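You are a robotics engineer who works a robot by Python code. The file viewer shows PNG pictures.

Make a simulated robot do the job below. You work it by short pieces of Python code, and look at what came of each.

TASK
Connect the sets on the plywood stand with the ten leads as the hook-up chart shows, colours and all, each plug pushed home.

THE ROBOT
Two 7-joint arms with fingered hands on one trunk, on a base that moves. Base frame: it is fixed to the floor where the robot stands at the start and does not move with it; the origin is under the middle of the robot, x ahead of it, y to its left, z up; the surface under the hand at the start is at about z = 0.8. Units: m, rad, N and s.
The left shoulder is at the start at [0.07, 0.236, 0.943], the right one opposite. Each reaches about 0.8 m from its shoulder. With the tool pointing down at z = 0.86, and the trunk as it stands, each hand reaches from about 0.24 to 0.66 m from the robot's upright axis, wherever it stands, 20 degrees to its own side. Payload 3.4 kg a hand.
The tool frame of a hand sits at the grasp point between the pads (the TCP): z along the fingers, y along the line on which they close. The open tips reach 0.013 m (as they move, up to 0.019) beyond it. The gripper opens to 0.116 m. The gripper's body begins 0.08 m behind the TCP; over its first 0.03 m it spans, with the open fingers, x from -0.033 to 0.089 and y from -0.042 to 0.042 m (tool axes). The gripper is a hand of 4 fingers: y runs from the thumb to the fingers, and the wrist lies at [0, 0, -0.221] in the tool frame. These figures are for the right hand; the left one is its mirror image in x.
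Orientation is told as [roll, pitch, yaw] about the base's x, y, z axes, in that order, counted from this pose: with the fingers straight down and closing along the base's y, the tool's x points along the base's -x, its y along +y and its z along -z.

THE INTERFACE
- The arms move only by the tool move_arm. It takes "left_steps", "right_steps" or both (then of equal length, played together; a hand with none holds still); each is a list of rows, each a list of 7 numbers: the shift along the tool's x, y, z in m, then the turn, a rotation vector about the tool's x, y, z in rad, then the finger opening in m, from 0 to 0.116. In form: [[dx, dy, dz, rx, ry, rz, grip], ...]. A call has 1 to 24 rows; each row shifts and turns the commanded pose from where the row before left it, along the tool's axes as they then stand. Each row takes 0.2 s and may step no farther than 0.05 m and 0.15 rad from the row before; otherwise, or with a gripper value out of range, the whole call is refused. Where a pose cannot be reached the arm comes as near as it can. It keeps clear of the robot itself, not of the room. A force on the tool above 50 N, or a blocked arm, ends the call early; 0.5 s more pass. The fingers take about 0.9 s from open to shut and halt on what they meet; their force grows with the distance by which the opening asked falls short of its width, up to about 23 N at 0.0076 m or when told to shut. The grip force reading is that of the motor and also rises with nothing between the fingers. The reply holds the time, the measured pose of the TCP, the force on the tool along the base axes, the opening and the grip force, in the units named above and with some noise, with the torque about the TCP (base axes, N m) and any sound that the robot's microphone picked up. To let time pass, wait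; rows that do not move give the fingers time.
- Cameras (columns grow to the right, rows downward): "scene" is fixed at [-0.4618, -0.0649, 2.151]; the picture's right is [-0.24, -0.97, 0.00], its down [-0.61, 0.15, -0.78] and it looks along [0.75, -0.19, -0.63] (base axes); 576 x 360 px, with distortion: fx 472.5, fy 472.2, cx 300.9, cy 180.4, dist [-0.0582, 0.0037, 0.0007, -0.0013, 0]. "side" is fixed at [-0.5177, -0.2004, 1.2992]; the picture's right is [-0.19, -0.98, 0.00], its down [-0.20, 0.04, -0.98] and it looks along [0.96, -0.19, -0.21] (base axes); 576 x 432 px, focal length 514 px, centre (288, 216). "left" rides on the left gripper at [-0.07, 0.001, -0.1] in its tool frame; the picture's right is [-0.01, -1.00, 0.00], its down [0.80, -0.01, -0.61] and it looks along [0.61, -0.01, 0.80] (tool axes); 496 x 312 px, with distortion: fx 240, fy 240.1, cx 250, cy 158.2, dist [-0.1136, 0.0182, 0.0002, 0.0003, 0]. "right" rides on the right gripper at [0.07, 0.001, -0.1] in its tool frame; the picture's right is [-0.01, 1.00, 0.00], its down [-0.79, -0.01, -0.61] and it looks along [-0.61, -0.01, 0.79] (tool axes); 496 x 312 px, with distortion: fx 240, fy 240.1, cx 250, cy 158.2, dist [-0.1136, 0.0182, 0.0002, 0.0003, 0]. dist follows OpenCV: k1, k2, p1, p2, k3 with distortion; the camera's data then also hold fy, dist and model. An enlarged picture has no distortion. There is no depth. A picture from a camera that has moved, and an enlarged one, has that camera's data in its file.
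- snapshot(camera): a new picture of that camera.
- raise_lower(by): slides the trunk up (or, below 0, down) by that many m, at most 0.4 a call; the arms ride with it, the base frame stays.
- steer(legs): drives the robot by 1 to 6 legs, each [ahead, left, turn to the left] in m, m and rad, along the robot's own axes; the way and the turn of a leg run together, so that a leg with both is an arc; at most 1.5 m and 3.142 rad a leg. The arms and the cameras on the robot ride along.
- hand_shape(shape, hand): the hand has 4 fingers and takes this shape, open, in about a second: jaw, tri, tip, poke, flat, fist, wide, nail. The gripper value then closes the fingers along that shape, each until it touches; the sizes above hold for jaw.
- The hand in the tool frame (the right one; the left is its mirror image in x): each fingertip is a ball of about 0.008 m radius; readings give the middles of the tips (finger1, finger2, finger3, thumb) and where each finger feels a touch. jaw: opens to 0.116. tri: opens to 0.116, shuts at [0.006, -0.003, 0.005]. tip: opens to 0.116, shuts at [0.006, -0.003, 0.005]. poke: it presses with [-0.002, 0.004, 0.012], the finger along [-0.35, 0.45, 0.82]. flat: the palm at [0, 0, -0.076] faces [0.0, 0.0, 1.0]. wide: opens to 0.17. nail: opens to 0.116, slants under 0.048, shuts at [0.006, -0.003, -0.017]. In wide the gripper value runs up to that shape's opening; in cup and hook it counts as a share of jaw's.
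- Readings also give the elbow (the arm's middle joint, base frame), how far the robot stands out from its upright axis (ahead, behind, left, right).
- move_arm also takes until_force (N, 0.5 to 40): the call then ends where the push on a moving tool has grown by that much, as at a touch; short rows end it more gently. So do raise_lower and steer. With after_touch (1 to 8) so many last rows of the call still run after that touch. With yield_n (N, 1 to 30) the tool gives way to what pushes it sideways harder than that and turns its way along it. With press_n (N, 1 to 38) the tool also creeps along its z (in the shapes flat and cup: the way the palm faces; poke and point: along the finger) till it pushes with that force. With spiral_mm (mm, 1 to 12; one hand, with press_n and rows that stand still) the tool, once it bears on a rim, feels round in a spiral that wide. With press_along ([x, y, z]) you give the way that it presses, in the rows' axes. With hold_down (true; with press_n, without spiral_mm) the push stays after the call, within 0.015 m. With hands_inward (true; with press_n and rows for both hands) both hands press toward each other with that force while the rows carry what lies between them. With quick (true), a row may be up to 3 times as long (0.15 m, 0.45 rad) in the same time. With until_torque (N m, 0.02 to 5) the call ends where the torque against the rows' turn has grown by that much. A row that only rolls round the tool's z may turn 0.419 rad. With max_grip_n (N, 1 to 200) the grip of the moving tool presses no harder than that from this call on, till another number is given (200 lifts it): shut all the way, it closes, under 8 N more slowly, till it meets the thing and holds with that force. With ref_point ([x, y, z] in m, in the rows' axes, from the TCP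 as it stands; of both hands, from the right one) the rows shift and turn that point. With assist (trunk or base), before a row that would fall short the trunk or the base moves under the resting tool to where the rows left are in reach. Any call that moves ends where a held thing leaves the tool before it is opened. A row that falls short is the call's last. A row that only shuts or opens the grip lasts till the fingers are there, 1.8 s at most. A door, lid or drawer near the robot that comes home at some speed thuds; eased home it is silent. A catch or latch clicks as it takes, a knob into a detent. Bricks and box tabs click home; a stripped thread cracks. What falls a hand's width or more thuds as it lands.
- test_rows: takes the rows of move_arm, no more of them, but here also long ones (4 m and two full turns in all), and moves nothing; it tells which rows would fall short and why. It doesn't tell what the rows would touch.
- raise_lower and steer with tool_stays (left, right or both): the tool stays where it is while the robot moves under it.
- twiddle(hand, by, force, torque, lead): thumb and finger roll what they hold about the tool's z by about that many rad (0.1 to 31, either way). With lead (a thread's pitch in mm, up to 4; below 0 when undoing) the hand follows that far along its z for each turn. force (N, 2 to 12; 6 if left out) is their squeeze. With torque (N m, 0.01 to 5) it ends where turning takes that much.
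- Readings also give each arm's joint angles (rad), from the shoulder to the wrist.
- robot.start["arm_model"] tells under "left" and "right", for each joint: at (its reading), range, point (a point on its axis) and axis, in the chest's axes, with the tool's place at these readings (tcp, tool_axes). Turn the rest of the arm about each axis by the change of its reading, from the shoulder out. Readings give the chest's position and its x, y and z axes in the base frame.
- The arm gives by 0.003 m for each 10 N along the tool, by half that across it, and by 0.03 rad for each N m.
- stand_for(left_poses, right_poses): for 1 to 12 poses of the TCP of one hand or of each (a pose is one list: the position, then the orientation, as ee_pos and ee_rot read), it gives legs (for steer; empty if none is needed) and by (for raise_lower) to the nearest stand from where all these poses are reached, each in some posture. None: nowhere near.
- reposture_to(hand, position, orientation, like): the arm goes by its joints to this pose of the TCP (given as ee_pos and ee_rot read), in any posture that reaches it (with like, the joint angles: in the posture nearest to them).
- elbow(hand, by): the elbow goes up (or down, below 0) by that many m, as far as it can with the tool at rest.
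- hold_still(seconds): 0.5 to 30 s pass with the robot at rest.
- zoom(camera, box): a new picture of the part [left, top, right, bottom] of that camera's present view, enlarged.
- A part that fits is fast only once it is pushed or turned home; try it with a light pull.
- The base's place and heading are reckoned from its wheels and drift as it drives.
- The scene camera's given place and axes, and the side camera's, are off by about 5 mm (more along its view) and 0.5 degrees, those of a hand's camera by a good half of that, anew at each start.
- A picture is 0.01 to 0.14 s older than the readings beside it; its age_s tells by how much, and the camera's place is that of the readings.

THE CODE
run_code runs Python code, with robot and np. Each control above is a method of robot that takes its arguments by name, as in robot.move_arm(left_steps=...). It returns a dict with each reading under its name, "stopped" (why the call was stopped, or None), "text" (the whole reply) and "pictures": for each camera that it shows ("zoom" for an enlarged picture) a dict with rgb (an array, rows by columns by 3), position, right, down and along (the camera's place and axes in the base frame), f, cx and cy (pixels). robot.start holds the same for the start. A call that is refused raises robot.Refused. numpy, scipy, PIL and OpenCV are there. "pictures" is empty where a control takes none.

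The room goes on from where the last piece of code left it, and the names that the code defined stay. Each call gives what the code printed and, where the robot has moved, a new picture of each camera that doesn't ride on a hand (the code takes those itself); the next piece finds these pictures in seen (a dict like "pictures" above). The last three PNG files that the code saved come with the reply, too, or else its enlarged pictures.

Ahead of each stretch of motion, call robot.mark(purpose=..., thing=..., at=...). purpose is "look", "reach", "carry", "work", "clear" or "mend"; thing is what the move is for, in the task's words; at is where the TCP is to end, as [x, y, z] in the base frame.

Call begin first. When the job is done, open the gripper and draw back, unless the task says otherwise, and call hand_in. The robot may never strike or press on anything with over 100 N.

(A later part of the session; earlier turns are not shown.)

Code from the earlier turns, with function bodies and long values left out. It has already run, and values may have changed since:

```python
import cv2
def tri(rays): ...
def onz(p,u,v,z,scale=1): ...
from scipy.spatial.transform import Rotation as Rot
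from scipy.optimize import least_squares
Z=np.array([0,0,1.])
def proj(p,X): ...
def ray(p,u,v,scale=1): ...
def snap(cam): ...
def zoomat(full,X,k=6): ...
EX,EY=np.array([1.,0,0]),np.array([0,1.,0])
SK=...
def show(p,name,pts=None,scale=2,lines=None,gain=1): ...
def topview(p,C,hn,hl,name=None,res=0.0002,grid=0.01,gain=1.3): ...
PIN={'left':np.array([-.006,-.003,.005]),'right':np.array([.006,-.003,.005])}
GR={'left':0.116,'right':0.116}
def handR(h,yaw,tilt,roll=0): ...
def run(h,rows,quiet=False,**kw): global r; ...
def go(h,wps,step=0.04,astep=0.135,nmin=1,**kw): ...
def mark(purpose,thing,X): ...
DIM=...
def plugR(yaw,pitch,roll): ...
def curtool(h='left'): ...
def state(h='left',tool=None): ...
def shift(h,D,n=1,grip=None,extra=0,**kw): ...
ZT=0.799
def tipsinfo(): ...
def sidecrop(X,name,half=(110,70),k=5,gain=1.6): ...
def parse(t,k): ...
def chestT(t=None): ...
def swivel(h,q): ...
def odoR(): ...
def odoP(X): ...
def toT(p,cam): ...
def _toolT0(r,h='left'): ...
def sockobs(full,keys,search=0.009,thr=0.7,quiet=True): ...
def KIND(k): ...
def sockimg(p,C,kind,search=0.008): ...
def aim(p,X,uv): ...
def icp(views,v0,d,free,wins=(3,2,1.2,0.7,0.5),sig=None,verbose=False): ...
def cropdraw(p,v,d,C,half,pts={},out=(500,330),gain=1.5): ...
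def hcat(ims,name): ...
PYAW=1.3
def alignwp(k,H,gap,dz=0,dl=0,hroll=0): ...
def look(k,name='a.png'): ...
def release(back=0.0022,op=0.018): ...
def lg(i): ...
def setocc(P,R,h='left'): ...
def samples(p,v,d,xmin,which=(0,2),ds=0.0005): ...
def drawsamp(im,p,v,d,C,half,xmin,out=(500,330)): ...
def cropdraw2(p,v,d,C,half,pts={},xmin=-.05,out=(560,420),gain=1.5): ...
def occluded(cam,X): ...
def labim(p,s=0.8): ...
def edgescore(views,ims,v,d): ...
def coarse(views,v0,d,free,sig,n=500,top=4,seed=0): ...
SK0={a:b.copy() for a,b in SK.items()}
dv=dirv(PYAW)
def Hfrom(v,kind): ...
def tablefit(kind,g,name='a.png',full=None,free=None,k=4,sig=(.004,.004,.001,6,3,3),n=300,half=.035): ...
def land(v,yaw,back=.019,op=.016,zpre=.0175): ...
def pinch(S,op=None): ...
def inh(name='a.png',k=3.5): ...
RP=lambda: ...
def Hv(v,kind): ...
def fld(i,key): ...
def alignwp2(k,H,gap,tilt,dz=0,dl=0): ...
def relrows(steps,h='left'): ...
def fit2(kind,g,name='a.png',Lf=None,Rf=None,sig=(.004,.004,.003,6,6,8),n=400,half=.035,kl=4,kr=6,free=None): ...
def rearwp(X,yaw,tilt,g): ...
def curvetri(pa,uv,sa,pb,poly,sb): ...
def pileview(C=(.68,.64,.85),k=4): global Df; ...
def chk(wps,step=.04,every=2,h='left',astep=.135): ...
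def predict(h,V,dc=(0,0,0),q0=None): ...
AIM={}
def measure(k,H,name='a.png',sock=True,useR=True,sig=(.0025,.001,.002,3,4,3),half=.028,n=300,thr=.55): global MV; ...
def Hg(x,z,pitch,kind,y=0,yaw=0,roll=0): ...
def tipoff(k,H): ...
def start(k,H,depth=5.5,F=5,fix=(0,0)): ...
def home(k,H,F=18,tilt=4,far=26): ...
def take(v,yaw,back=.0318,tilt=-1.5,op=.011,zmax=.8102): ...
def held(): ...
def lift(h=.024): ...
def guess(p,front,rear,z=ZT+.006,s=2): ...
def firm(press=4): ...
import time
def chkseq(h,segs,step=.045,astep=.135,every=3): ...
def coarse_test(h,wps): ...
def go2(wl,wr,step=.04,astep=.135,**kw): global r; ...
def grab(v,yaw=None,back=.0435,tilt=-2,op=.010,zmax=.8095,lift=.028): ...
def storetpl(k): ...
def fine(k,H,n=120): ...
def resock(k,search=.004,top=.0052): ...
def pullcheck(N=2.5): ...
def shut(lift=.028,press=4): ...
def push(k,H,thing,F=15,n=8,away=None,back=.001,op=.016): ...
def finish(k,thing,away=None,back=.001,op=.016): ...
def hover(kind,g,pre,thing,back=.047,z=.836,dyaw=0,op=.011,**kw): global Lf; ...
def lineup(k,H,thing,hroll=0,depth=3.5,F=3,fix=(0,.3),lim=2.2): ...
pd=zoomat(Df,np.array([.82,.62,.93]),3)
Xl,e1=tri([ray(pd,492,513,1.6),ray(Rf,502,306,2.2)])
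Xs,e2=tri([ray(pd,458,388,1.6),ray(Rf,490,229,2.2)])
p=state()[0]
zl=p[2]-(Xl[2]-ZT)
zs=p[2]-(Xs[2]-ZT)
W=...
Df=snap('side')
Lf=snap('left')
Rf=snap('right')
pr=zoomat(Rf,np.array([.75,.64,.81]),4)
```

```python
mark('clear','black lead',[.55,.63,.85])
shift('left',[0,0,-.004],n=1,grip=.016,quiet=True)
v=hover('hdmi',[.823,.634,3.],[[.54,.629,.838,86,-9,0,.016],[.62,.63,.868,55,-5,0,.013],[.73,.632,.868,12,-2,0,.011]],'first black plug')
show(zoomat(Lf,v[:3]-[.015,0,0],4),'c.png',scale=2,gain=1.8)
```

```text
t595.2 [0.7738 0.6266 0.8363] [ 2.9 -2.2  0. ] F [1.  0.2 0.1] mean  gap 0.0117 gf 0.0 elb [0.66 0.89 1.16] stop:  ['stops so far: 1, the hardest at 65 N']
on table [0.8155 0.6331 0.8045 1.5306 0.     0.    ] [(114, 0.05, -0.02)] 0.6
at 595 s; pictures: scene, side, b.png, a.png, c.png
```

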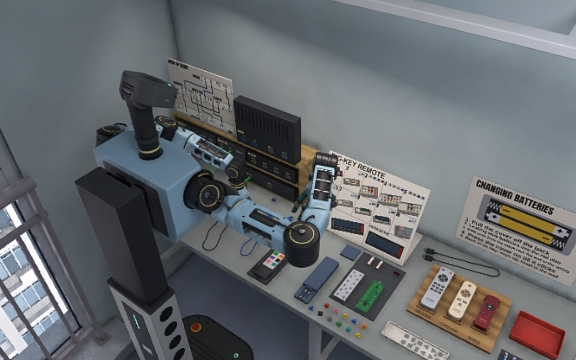

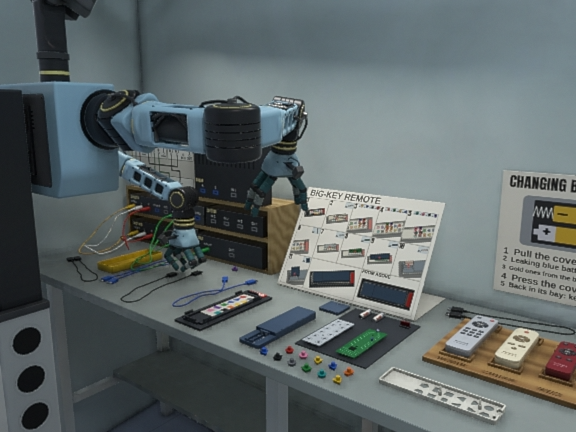

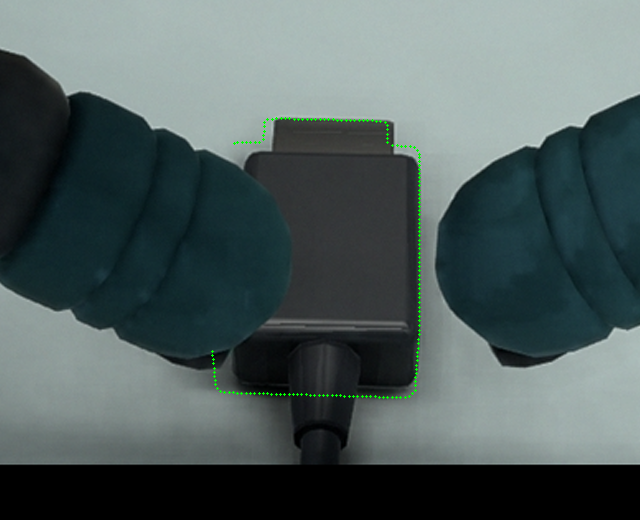

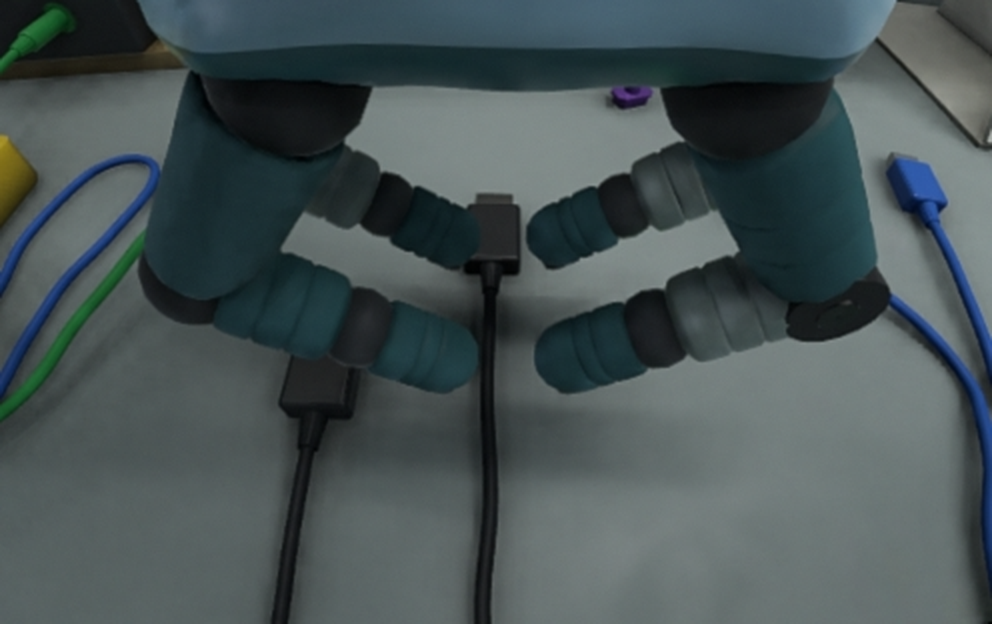

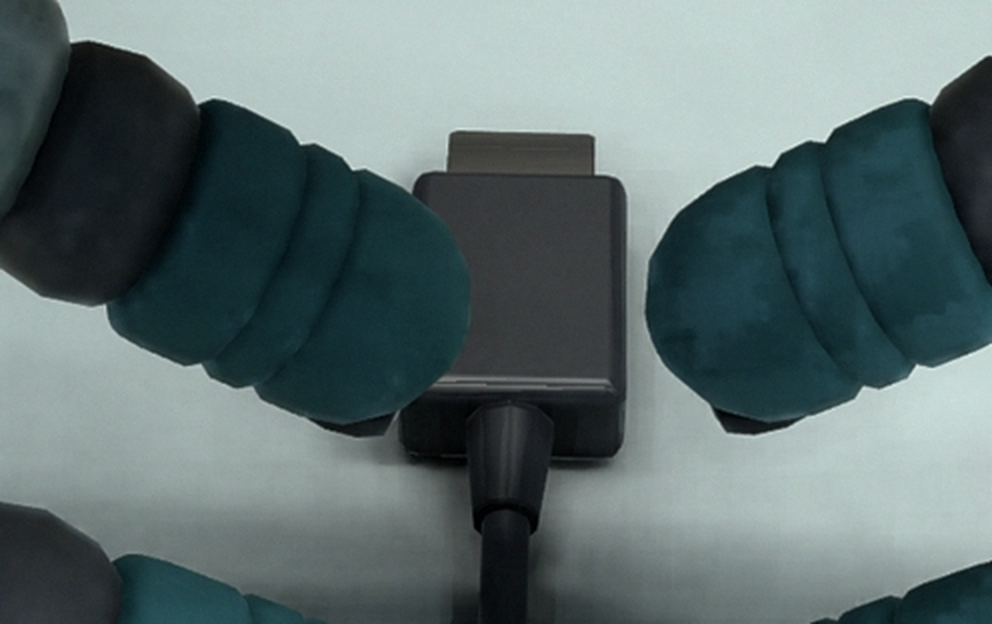

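```python
pz=zoomat(Lf,v[:3]-[.015,0,0],4)
A=onz(pz,400,459,ZT,2);B=onz(pz,623,461,ZT,2);print('rear bottom',A,B,np.linalg.norm(A-B))
for hh in(.009,.010,.011):
    print(hh,[np.round(onz(pz,*uv,ZT+hh,2),4) for uv in[(626,388),(626,176),(414,172)]],[np.round(onz(pz,*uv,ZT+hh/2+.002,2),4) for uv in[(449,132),(596,134)]],np.round(onz(pz,505,520,ZT+hh/2,2),4))
```

```text
rear bottom [0.7886 0.6411 0.799 ] [0.7896 0.6216 0.799 ] 0.019434152652963648
0.009 [array([0.7901, 0.6219, 0.808 ]), array([0.8158, 0.6225, 0.808 ]), array([0.8151, 0.6419, 0.808 ])] [array([0.8236, 0.6394, 0.8055]), array([0.8242, 0.6255, 0.8055])] [0.7791 0.6313 0.8035]
0.01 [array([0.7892, 0.6219, 0.809 ]), array([0.8147, 0.6225, 0.809 ]), array([0.814 , 0.6417, 0.809 ])] [array([0.823 , 0.6394, 0.806 ]), array([0.8236, 0.6255, 0.806 ])] [0.7787 0.6313 0.804 ]
0.011 [array([0.7883, 0.6219, 0.81  ]), array([0.8136, 0.6226, 0.81  ]), array([0.8129, 0.6416, 0.81  ])] [array([0.8225, 0.6393, 0.8065]), array([0.8231, 0.6255, 0.8065])] [0.7783 0.6312 0.8045]
at 595 s; pictures: 2143_zoom.png
```

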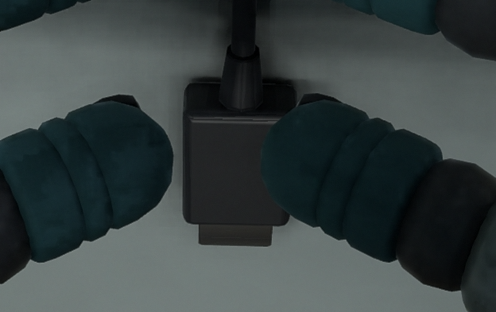

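```python
DIM['hdmi'].update(L=.0258,w=.0096,h=.0048,Lt=.0088,wt=.007,ht=.002,Lr=.0105)
v=tablefit('hdmi',[.815,.632,1.5],name='b.png',full=Lf,sig=(.002,.002,.001,3,3,3),n=150)
if grab(v,yaw=v[3]+1,back=.0445,zmax=.8102): shut()
```

```text
on table [0.8158 0.6322 0.8038 1.7224 0.     0.    ] [(108, 0.08, -0.03)] 0.64
t598.0 [0.7713 0.6306 0.8068] [ 2.9 -1.7  0.3] F [-0.2 -0.1  0.1] mean  gap 0.0101 gf 0.2 elb [0.65 0.89 1.15] stop: stopped in row 6 (left hand): the force on the tool changed by as much as was asked; the c ['stops so far: 1, the hardest at 65 N']
   tips [[-0.0192, 0.0133, -0.0178], [0.0193, 0.0113, -0.0191], [0.0189, -0.0128, -0.0179], [-0.0192, -0.0137, -0.0176]] touch [None, [0.0229, 0.0103, -0.009], None, None]
t599.5 [0.7711 0.6289 0.8066] [ 2.9 -1.6  0.2] F [ 0.5 -1.5  3.7] mean [ 0.4 -0.7  5.1] gap 0.0 gf 22.0 elb [0.65 0.89 1.15] stop:  ['stops so far: 1, the hardest at 65 N']
t601.0 [0.7704 0.6311 0.8341] [ 3.  -1.7  0.4] F [1.  0.4 0.6] mean  gap 0.0 gf 22.0 elb [0.66 0.9  1.16] stop:  ['stops so far: 1, the hardest at 65 N']
   tips [[-0.0193, 0.0064, -0.0163], [0.0191, 0.0063, -0.0161], [0.019, -0.0051, -0.0166], [-0.0193, -0.0044, -0.0155]] touch None
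at 601 s; pictures: scene, side, b.png, a.png
```

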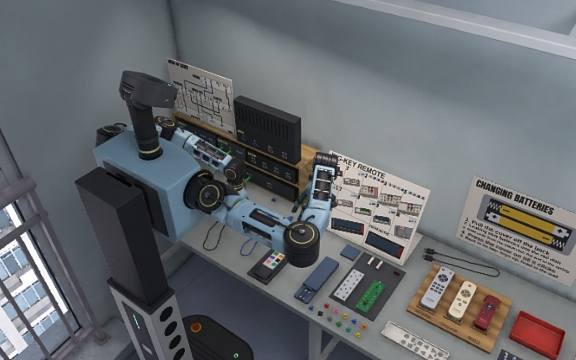

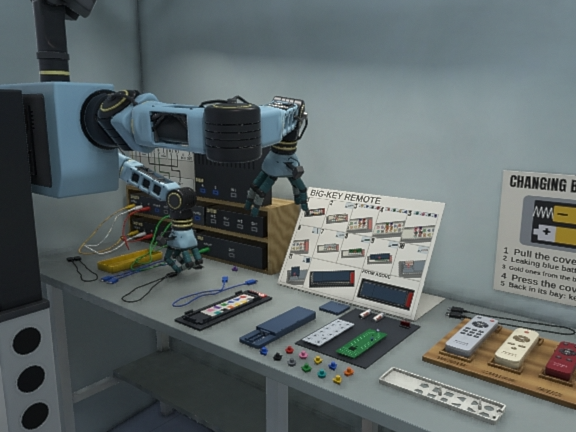

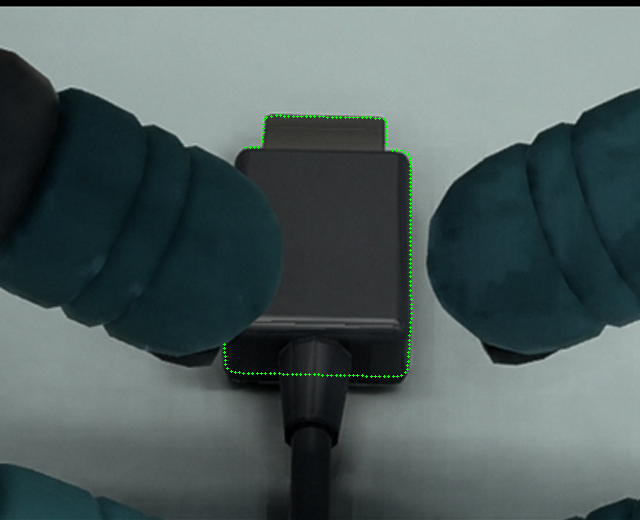

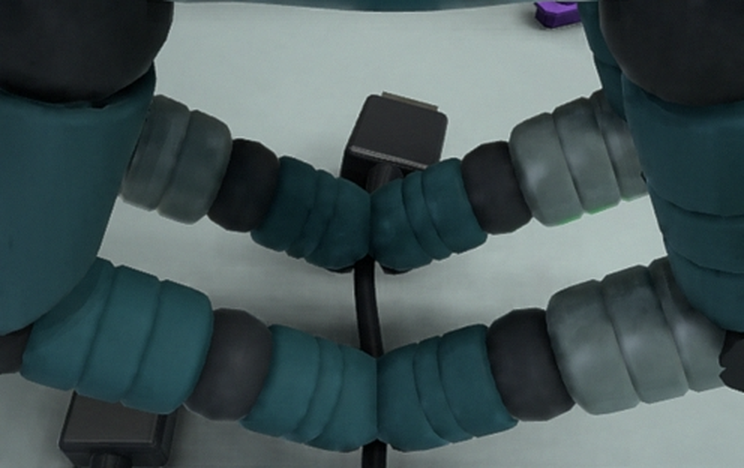

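```python
DIM['hdmi'].update(L=.0268)
def hprint(H):
    e=Rot.from_matrix(np.diag([1,-1,-1])@H['R']).as_euler('ZYX',degrees=True);print('in hand',np.round((H['front']-PIN['left'])*1000,1),np.round(e*[1,-1,1],1))
def vof(H):
    P,R=curtool();e=Rot.from_matrix(R@H['R']).as_euler('ZYX',degrees=True);return np.r_[P+R@H['front'],e[0],-e[1],e[2]]
def inhandfit(H0,name='b.png',sig=(.002,.002,.002,4,4,5),n=400):
    Lf=snap('left');Rf=snap('right');kind=H0['kind'];d=DIM[kind];g=vof(H0);setocc(*curtool())
    C=g[:3]-0.010*plugR(*g[3:6])[:,0];pl=zoomat(Lf,C,3.6);pr=zoomat(Rf,C,6)
    for a_ in('right','down','along'): pr[a_]=AIM['R']@pr[a_]
    v,rms,sc=coarse([(pl,-.05,.15),(pr,-.05,.3)],g,d,[0,1,2,3,4,5],sig,n=n);H=Hfrom(v,kind);hprint(H);print(np.round(v,4),rms,sc)
    hcat([cropdraw2(pl,v,d,C,.028),cropdraw2(pr,v,d,C,.03)],name);return H
H=inhandfit(Hg(44,6,-4,'hdmi',y=8,yaw=-11,roll=2))
```

```text
in hand [39.   8.2  8.2] [-12.5  -0.8   0.5]
[ 0.8094  0.6249  0.8246 -9.5054 -2.5007  0.5874] [(89, 0.13, -0.01), (70, 0.16, 0.05)] 0.97
at 601 s; pictures: b.png
```

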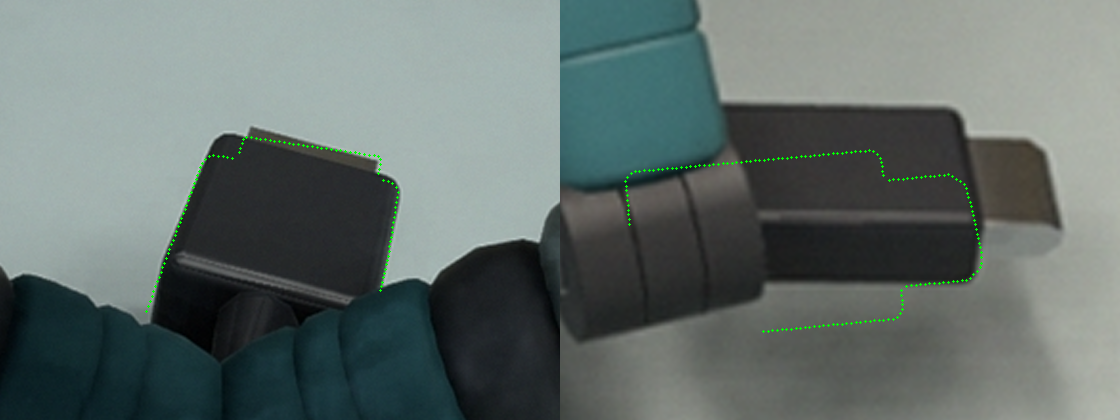

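```python
def inhandfit(H0,name='b.png',sig=(.0015,.0015,.0015,3,3,4),n=300,pitches=(-9,-6,-3,0,3,6),Lf=None,Rf=None):
    Lf=Lf or snap('left');Rf=Rf or snap('right');kind=H0['kind'];d=DIM[kind];g=vof(H0);setocc(*curtool())
    C=g[:3]-0.010*plugR(*g[3:6])[:,0];pl=zoomat(Lf,C,3.6);pr=zoomat(Rf,C,6)
    L0=np.linalg.norm(g[:3]-state()[0]);root=g[:3]-plugR(*g[3:6])[:,0]*L0
    # stage 1: left picture alone, the plug swung about the pinch
    iml=labim(pl,2.5);best=[]
    for dp in np.arange(-14,12,2):
        for dy in np.arange(-8,9,2):
            v=g.copy();v[3]+=dy;v[4]+=dp;v[:3]=root+plugR(*v[3:6])[:,0]*L0;best.append((edgescore([(pl,-.05,.15)],[iml],v,d),v))
    g=max(best,key=lambda x:x[0])[1]
    g,_,_=coarse([(pl,-.05,.15)],g,d,[0,1,2,3,4,5],sig,n=n//2)
    pm=pr['f']/np.linalg.norm(C-pr['position'])*.001;imr=labim(pr,1.2);cx,cy=pr['cx'],pr['cy']
    for it,(rng,st,ps) in enumerate([(9,1,(-4,0,4)),(1.5,.3,(0,))]):
        bs=[]
        for dp in ps:
            v=g.copy();v[4]+=dp;S,_=samples(pr,v,d,-.05);X=v[:3]+S[:,:3]@plugR(*v[3:6]).T;uv=proj(pr,X);w=max(.4*pm,1.)
            for a in np.arange(-rng,rng+.01,st):
                for b in np.arange(-rng,rng+.01,st):
                    Q=(uv+np.array([a,b])*pm)[:,None]+S[:,None,3:5]*np.array([-w,w])[None,:,None]-.5
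                    q=cv2.remap(imr,Q[...,0].astype(np.float32),Q[...,1].astype(np.float32),cv2.INTER_LINEAR,borderMode=cv2.BORDER_REPLICATE)
                    bs.append(((np.tanh(np.linalg.norm(q[:,1]-q[:,0],axis=1)/25)*S[:,5]).sum()/(S[:,5].sum()+10),a,b,dp))
        s,a,b,dp=max(bs);pr['cx']+=a*pm;pr['cy']+=b*pm
        g,rms,sc=coarse([(pl,-.05,.15),(pr,-.05,.25)],g,d,[0,1,2,3,4,5],(.001,.001,.001,2,3,4),n=n//2)
    H=Hfrom(g,kind);hprint(H);print(np.round(g,4),rms,sc,'right shift mm',round((pr['cx']-cx)/pm,1),round((pr['cy']-cy)/pm,1))
    hcat([cropdraw2(pl,g,d,C,.028),cropdraw2(pr,g,d,C,.03)],name);return H
t0=time.time();H=inhandfit(Hg(43,10,-8,'hdmi',y=8,yaw=-11,roll=2));print(time.time()-t0)
```

```text
in hand [42.2  8.7  9.3] [-11.5  -8.4   7.3]
[  0.8127   0.6246   0.8234  -8.5385 -10.0841   7.3967] [(106, 0.05, -0.0), (159, 0.06, 0.05)] 1.59 right shift mm 5.0 -2.0
11.755595445632935
at 601 s; pictures: b.png
```

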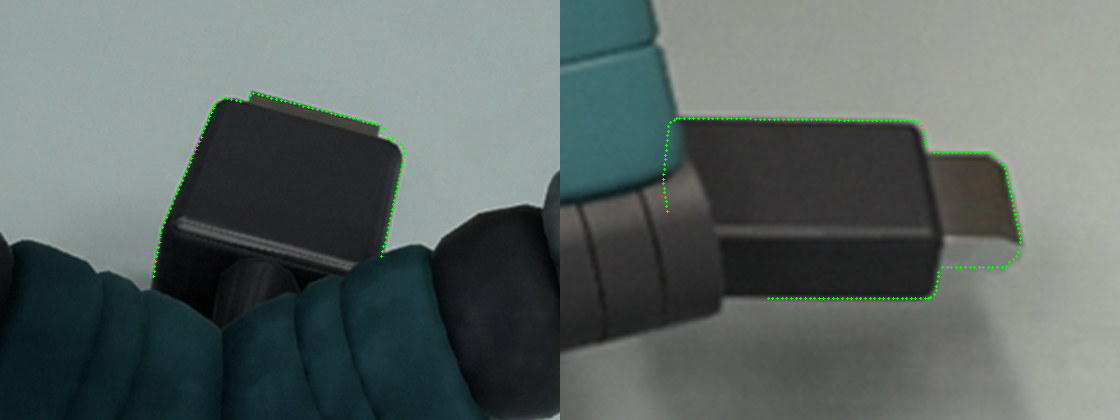

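```python
k='tO';SK0[k]=np.array([0.9358,0.6183,0.8338]);SK[k]=SK0[k].copy()
w=alignwp(k,H,.023);w[2]-=.001;print(np.round(w,3))
mark('carry','first black plug',w)
go('left',[w],step=.02,astep=.06)
H1=H
H,v=measure(k,H1,sig=(.002,.001,.002,1.5,2,2));storetpl(k)
Lf=snap('left');show(zoomat(Lf,SK[k],6),'b.png',scale=2,gain=1.8)
```

```text
[ 0.86   0.617  0.836 12.834  6.738 -8.849  0.   ]
t602.6 [0.8619 0.6158 0.8377] [12.7  6.5 -8.9] F [ 0.7  0.2 -0.6] mean  gap 0.0 gf 22.0 elb [0.66 0.88 1.16] stop:  ['stops so far: 1, the hardest at 65 N']
socket off prior by [ 0.7 -3.4  0.6]
right cam socket off (mm) [ 0.4 -1.9] 0.79
in hand [44.4  7.5 10.3] [-9.9 -6.9 14. ] | world ang [2.9 1.1 6.3] | socket-tip (ahead,left,up) [19.8 -3.6  0.6] [(100, 0.08, -0.01), (128, 0.16, -0.05)] 0.86
at 604 s; pictures: scene, side, a.png, b.png
```

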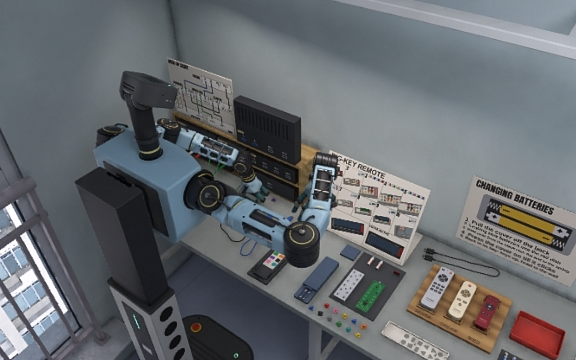

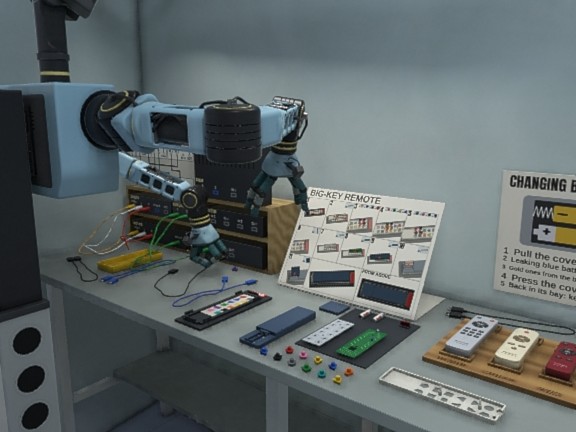

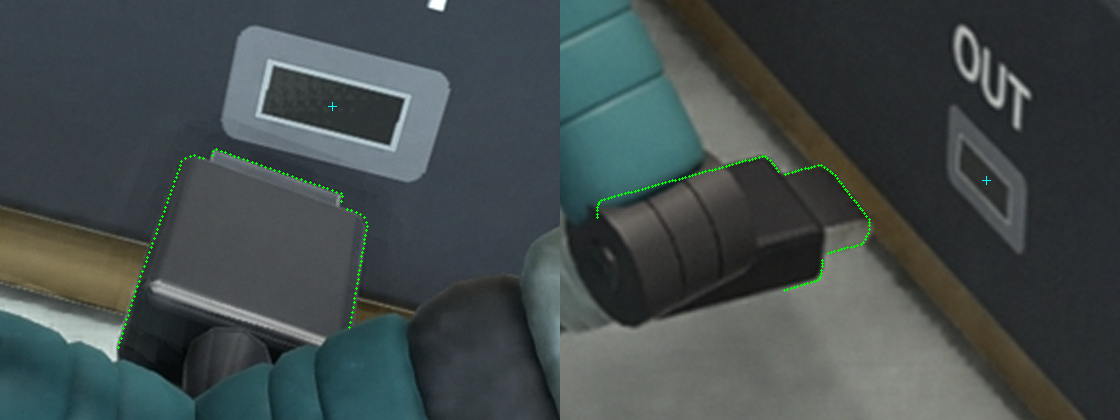

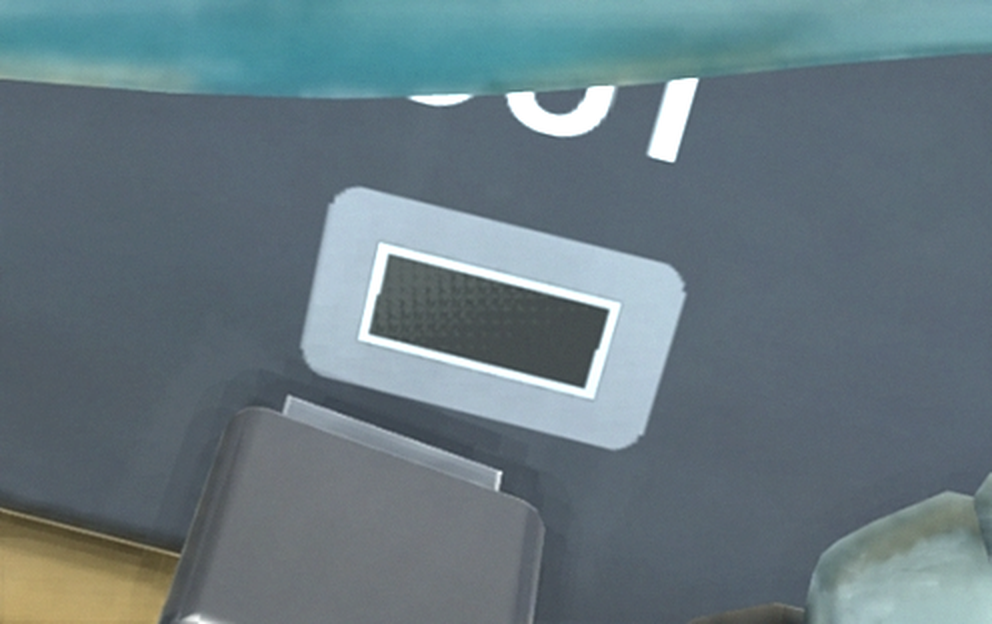

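```python
mark('work','first black plug',SK[k]-dv*.045)
go('left',[alignwp(k,H,.004)],step=.008,astep=.04)
H,v=fine(k,H,n=200)
```

```text
t605.1 [0.8765 0.6157 0.8376] [ 11.4   4.3 -15.1] F [-0.  -0.6 -0.9] mean  gap 0.0 gf 22.2 elb [0.66 0.89 1.15] stop:  ['stops so far: 1, the hardest at 65 N']
socket re-found, moved [-0.6  0.6 -1.3] 0.92
in hand [45.1  6.3  9.9] [-6.3 -9.  20.4] | world ang [ 4.1 -2.9  5.9] | socket-tip (ahead,left,up) [ 4.2 -2.3  0.6] [(102, 0.06, -0.01), (72, 0.18, -0.05)] 0.66
at 605 s; pictures: scene, side, a.png
```

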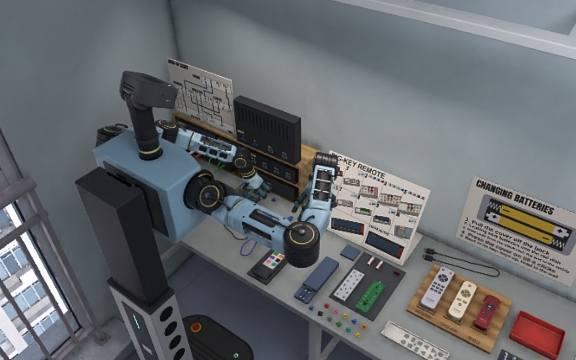

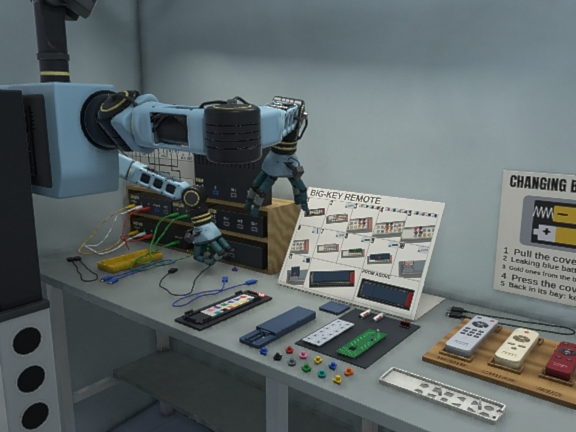

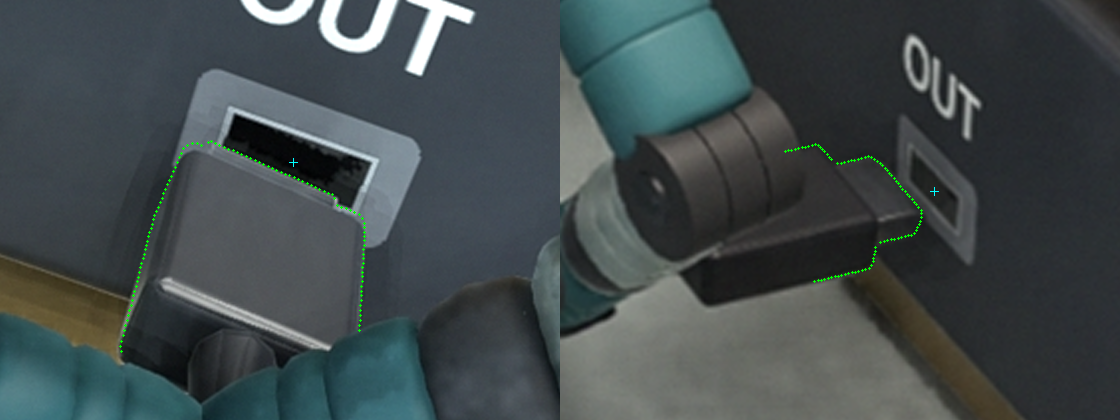

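```python
def alignwp(k,H,gap,dz=0,dl=0,hroll=0):
    d=DIM[H['kind']]
    so=least_squares(lambda x:(handR('left',x[0],x[1],hroll)@H['R'][:,0]-dv),[PYAW,0]);ang=np.r_[so.x,hroll];R=handR('left',*ang)
    front=SK[k]-dv*(gap+d['Lt'])+Z*dz+EY*dl;P=front-R@H['front']
    return [*(P+R@PIN['left']),*ang,GR['left']]
go('left',[alignwp(k,H,.003,hroll=-15)],step=.004,astep=.03)
H,v=fine(k,H,n=200)
```

```text
t606.6 [0.8778 0.616  0.8361] [  7.8   7.4 -14.8] F [-0.3  0.4 -0.1] mean  gap 0.0 gf 22.3 elb [0.65 0.89 1.15] stop:  ['stops so far: 1, the hardest at 65 N']
socket re-found, moved [0.5 0.6 1. ] 0.92
in hand [44.7  6.4  9.9] [-7.1 -9.5 22. ] | world ang [ 0.5 -0.3  8.2] | socket-tip (ahead,left,up) [3.6 1.  0.2] [(107, 0.05, -0.02), (97, 0.16, 0.01)] 0.86
at 607 s; pictures: scene, side, a.png
```

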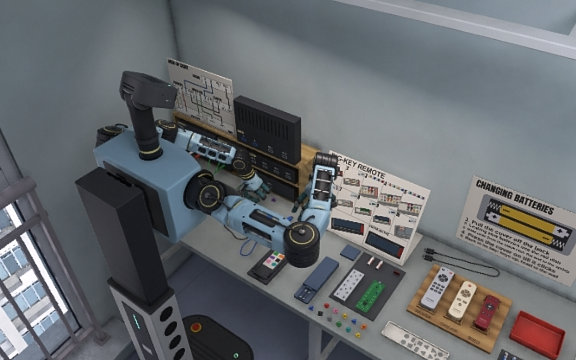

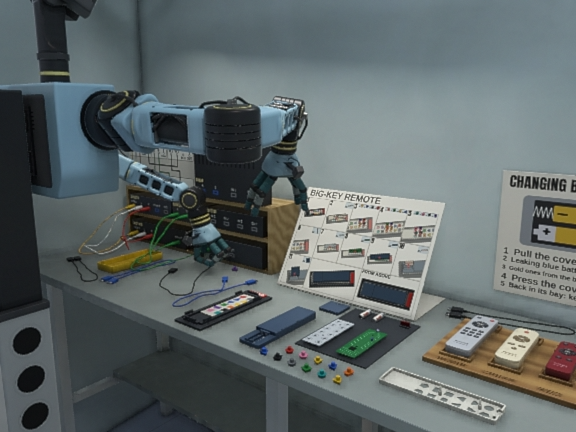

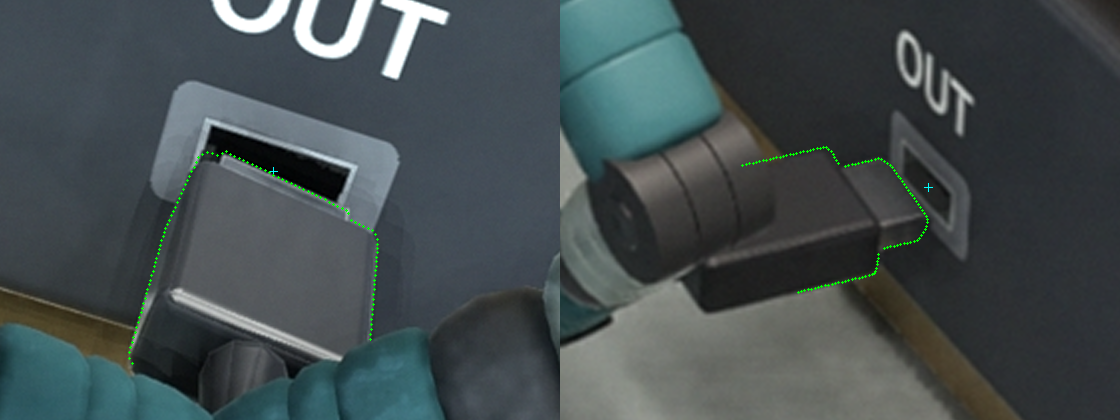

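```python
o=start(k,H,depth=3.5,F=3,fix=(0,.3));look(k,'b.png')
```

```text
before start [3.6 1.  0.2] -0.3
t608.7 [0.8824 0.6164 0.837 ] [  7.7   7.4 -14.8] F [-3.2  0.2 -1. ] mean  gap 0.0 gf 21.7 elb [0.66 0.89 1.15] stop: stopped in row 4 (left hand): the force on the tool changed by as much as was asked; the c ['stops so far: 1, the hardest at 65 N']
after start [-1.   0.8 -0.7] -0.2
   tips [[-0.0193, 0.0064, -0.0163], [0.0191, 0.0063, -0.0161], [0.019, -0.0051, -0.0166], [-0.0193, -0.0044, -0.0155]] touch None
at 609 s; pictures: scene, side, b.png
```

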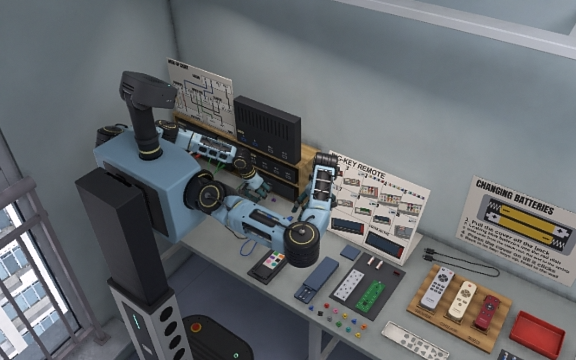

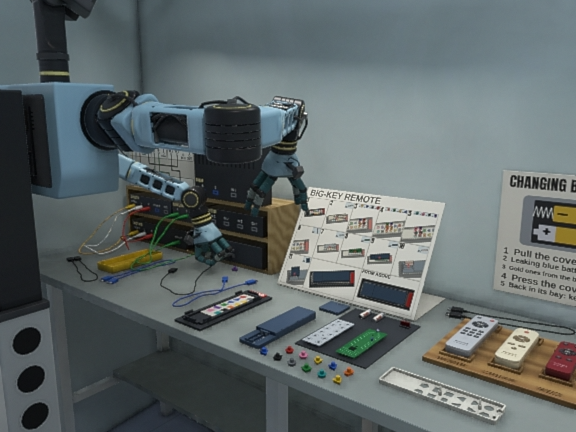

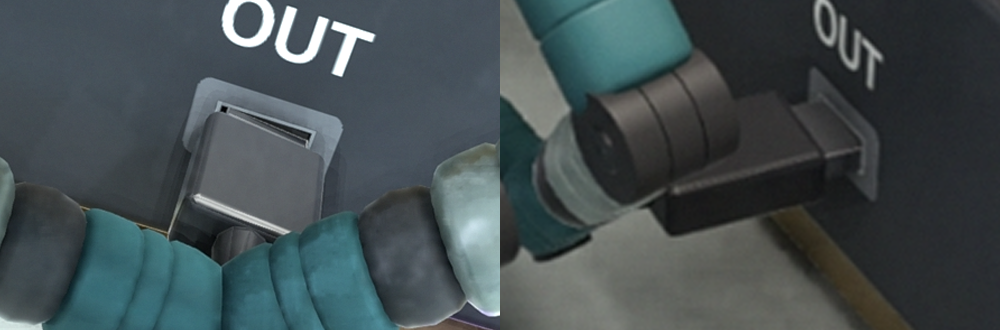

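```python
run('left',relrows([(-.3,0,.8,0),(0.2,0,.7,0),(1,0,0,0),(1.2,0,0,0),(1.2,0,-.4,0)]),until_force=4);print(tipoff(k,H));look(k,'b.png')
```

```text
t610.0 [0.8841 0.6153 0.8388] [  7.9   7.4 -14.9] F [-5.   0.5 -1.4] mean  gap 0.0 gf 21.4 elb [0.65 0.88 1.15] stop:  ['stops so far: 1, the hardest at 65 N']
(array([-2.6718,  1.6907, -2.4614]), np.float64(-0.26707205253997146))
at 610 s; pictures: scene, side, b.png
```

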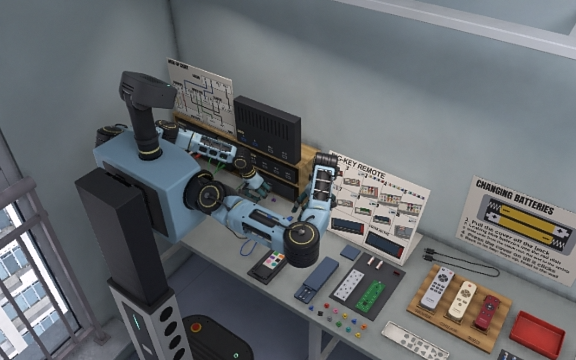

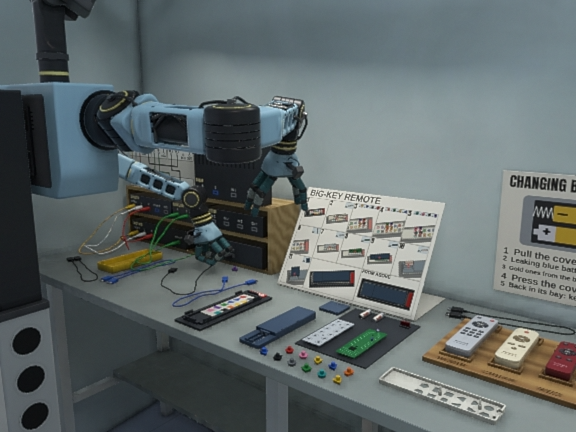

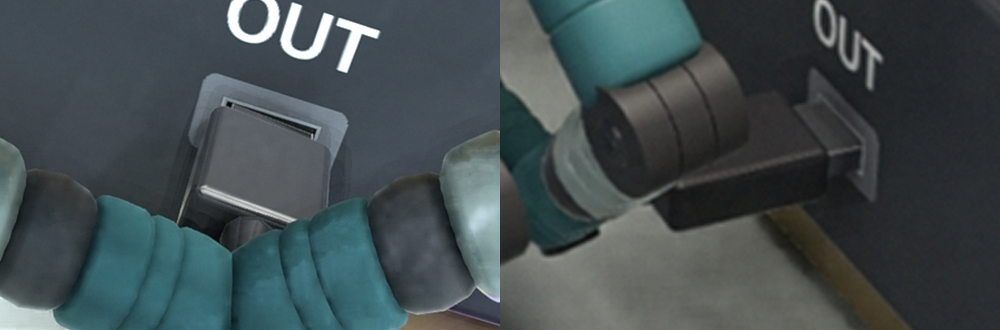

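```python
run('left',relrows([(.8,.5,-.8,0),(1,.3,-.6,0),(1.5,0,0,0),(1.5,0,0,0)]),until_force=6);print(tipoff(k,H));tipsinfo();look(k,'b.png')
```

```text
t611.9 [0.8872 0.6164 0.8367] [  7.7   7.6 -14.8] F [-7.1  0.2  0.3] mean  gap 0.0 gf 21.7 elb [0.65 0.88 1.15] stop: stopped in row 4 (left hand): the force on the tool changed by as much as was asked; the c ['stops so far: 1, the hardest at 65 N']
(array([-5.7489,  0.8056, -0.5371]), np.float64(-0.12002788891246169))
   tips [[-0.0193, 0.0064, -0.0163], [0.0191, 0.0063, -0.0161], [0.0189, -0.0053, -0.0179], [-0.0193, -0.0044, -0.0155]] touch None
at 612 s; pictures: scene, side, b.png
```

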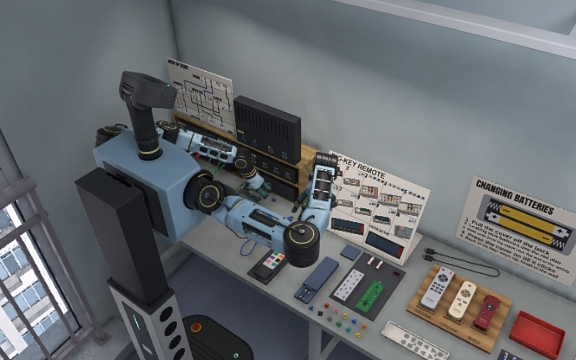

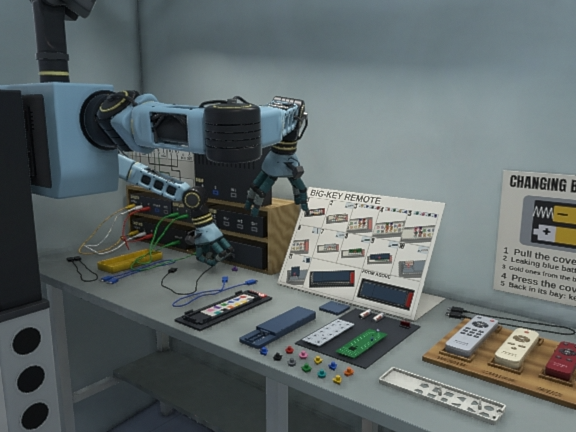

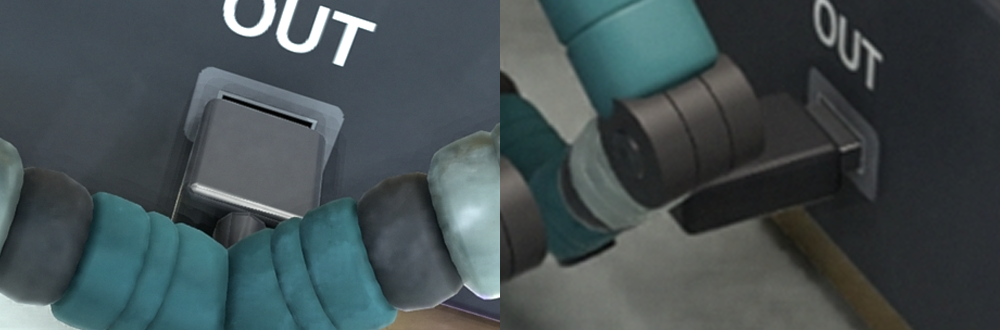

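```python
push(k,H,'first black plug',F=16,n=5)
```

```text
t613.3 [0.8943 0.6161 0.8377] [  7.5   7.7 -14.8] F [-19.1  -1.2  -0.2] mean  gap 0.0 gf 22.1 elb [0.65 0.87 1.15] stop:  ['heard: snap', 'stops so far: 1, the hardest at 65 N']
(array([-12.8543,   1.3664,  -1.6281]), np.float64(0.028460617750156837))
pull 0.8 N, hand back 4.6 mm []
at 617 s; pictures: scene, side, c.png
```

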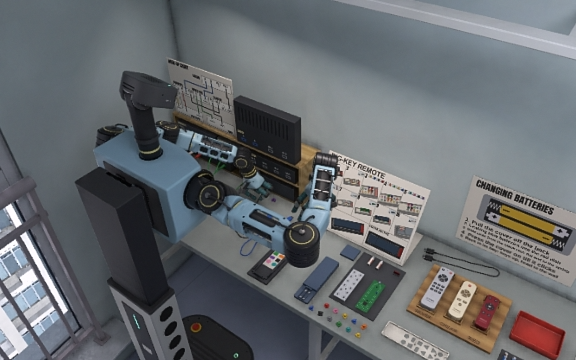

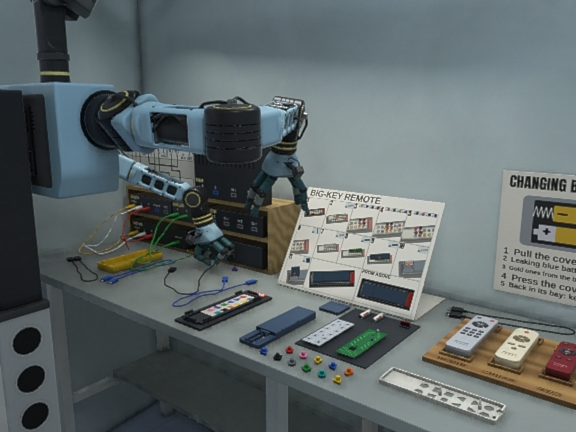

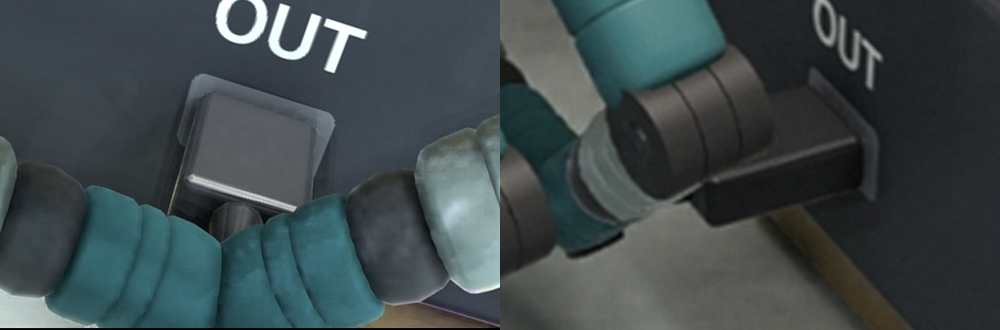

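```python
Rf=snap('right');pr=zoomat(Rf,np.array([.76,.64,.81]),3.2);show(pr,'a.png',scale=2,gain=1.4)
topview(pr,np.array([.75,.65,ZT+.005]),.11,.08,'b.png',res=.00025,gain=1.5)
Df=snap('side');pd=zoomat(Df,np.array([.72,.64,.82]),4.5);show(pd,'c.png',scale=1.8,gain=1.3)
```

```text
at 617 s; pictures: a.png, b.png, c.png
```

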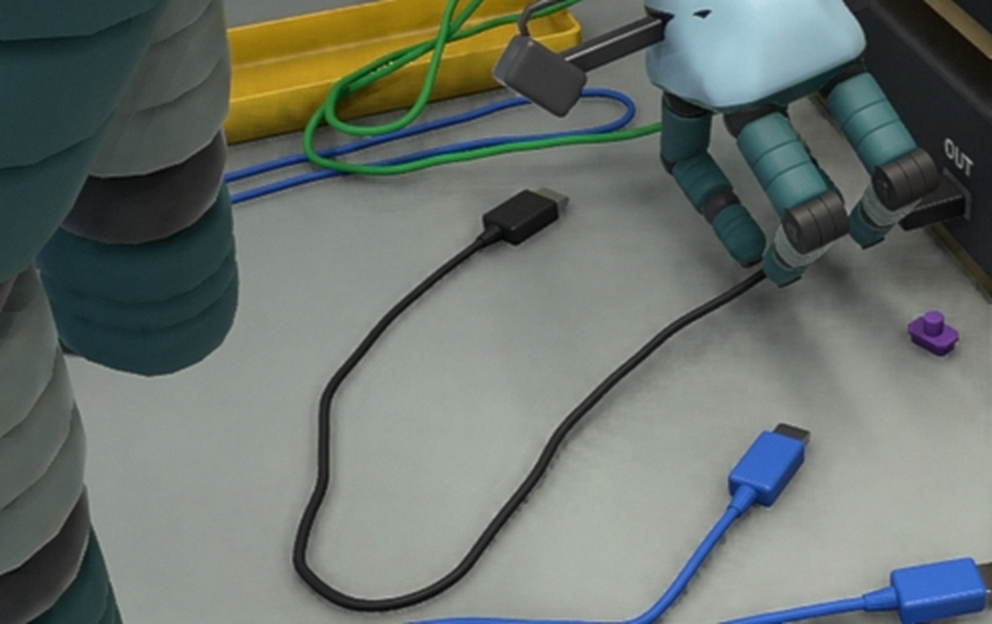

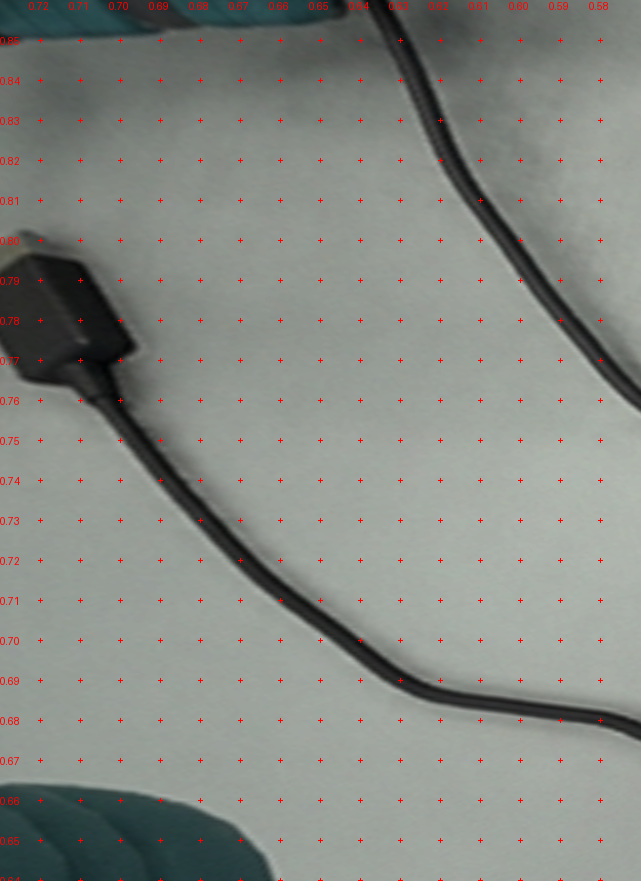

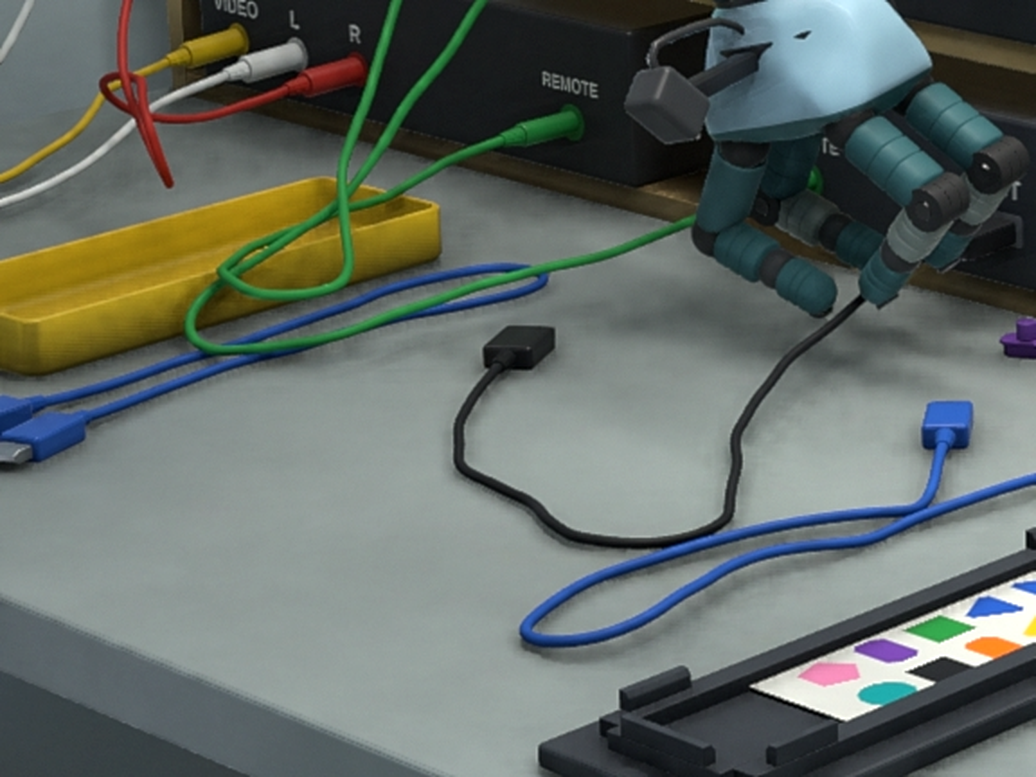

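```python
v=hover('hdmi',[.790,.715,34.],[[.885,.619,.862,8,6,-14,.016],[.83,.645,.88,18,1,-6,.013]],'second black plug',dyaw=4)
```

```text
t619.4 [0.7504 0.6888 0.8372] [38.3 -2.1 -0.5] F [-0.5 -0.4  0.1] mean  gap 0.0113 gf 0.2 elb [0.63 0.95 1.16] stop:  ['stops so far: 1, the hardest at 65 N']
on table [ 0.7887  0.7232  0.8038 32.5396  0.      0.    ] [(126, 0.1, -0.05)] 0.6
at 619 s; pictures: scene, side, b.png, a.png
```

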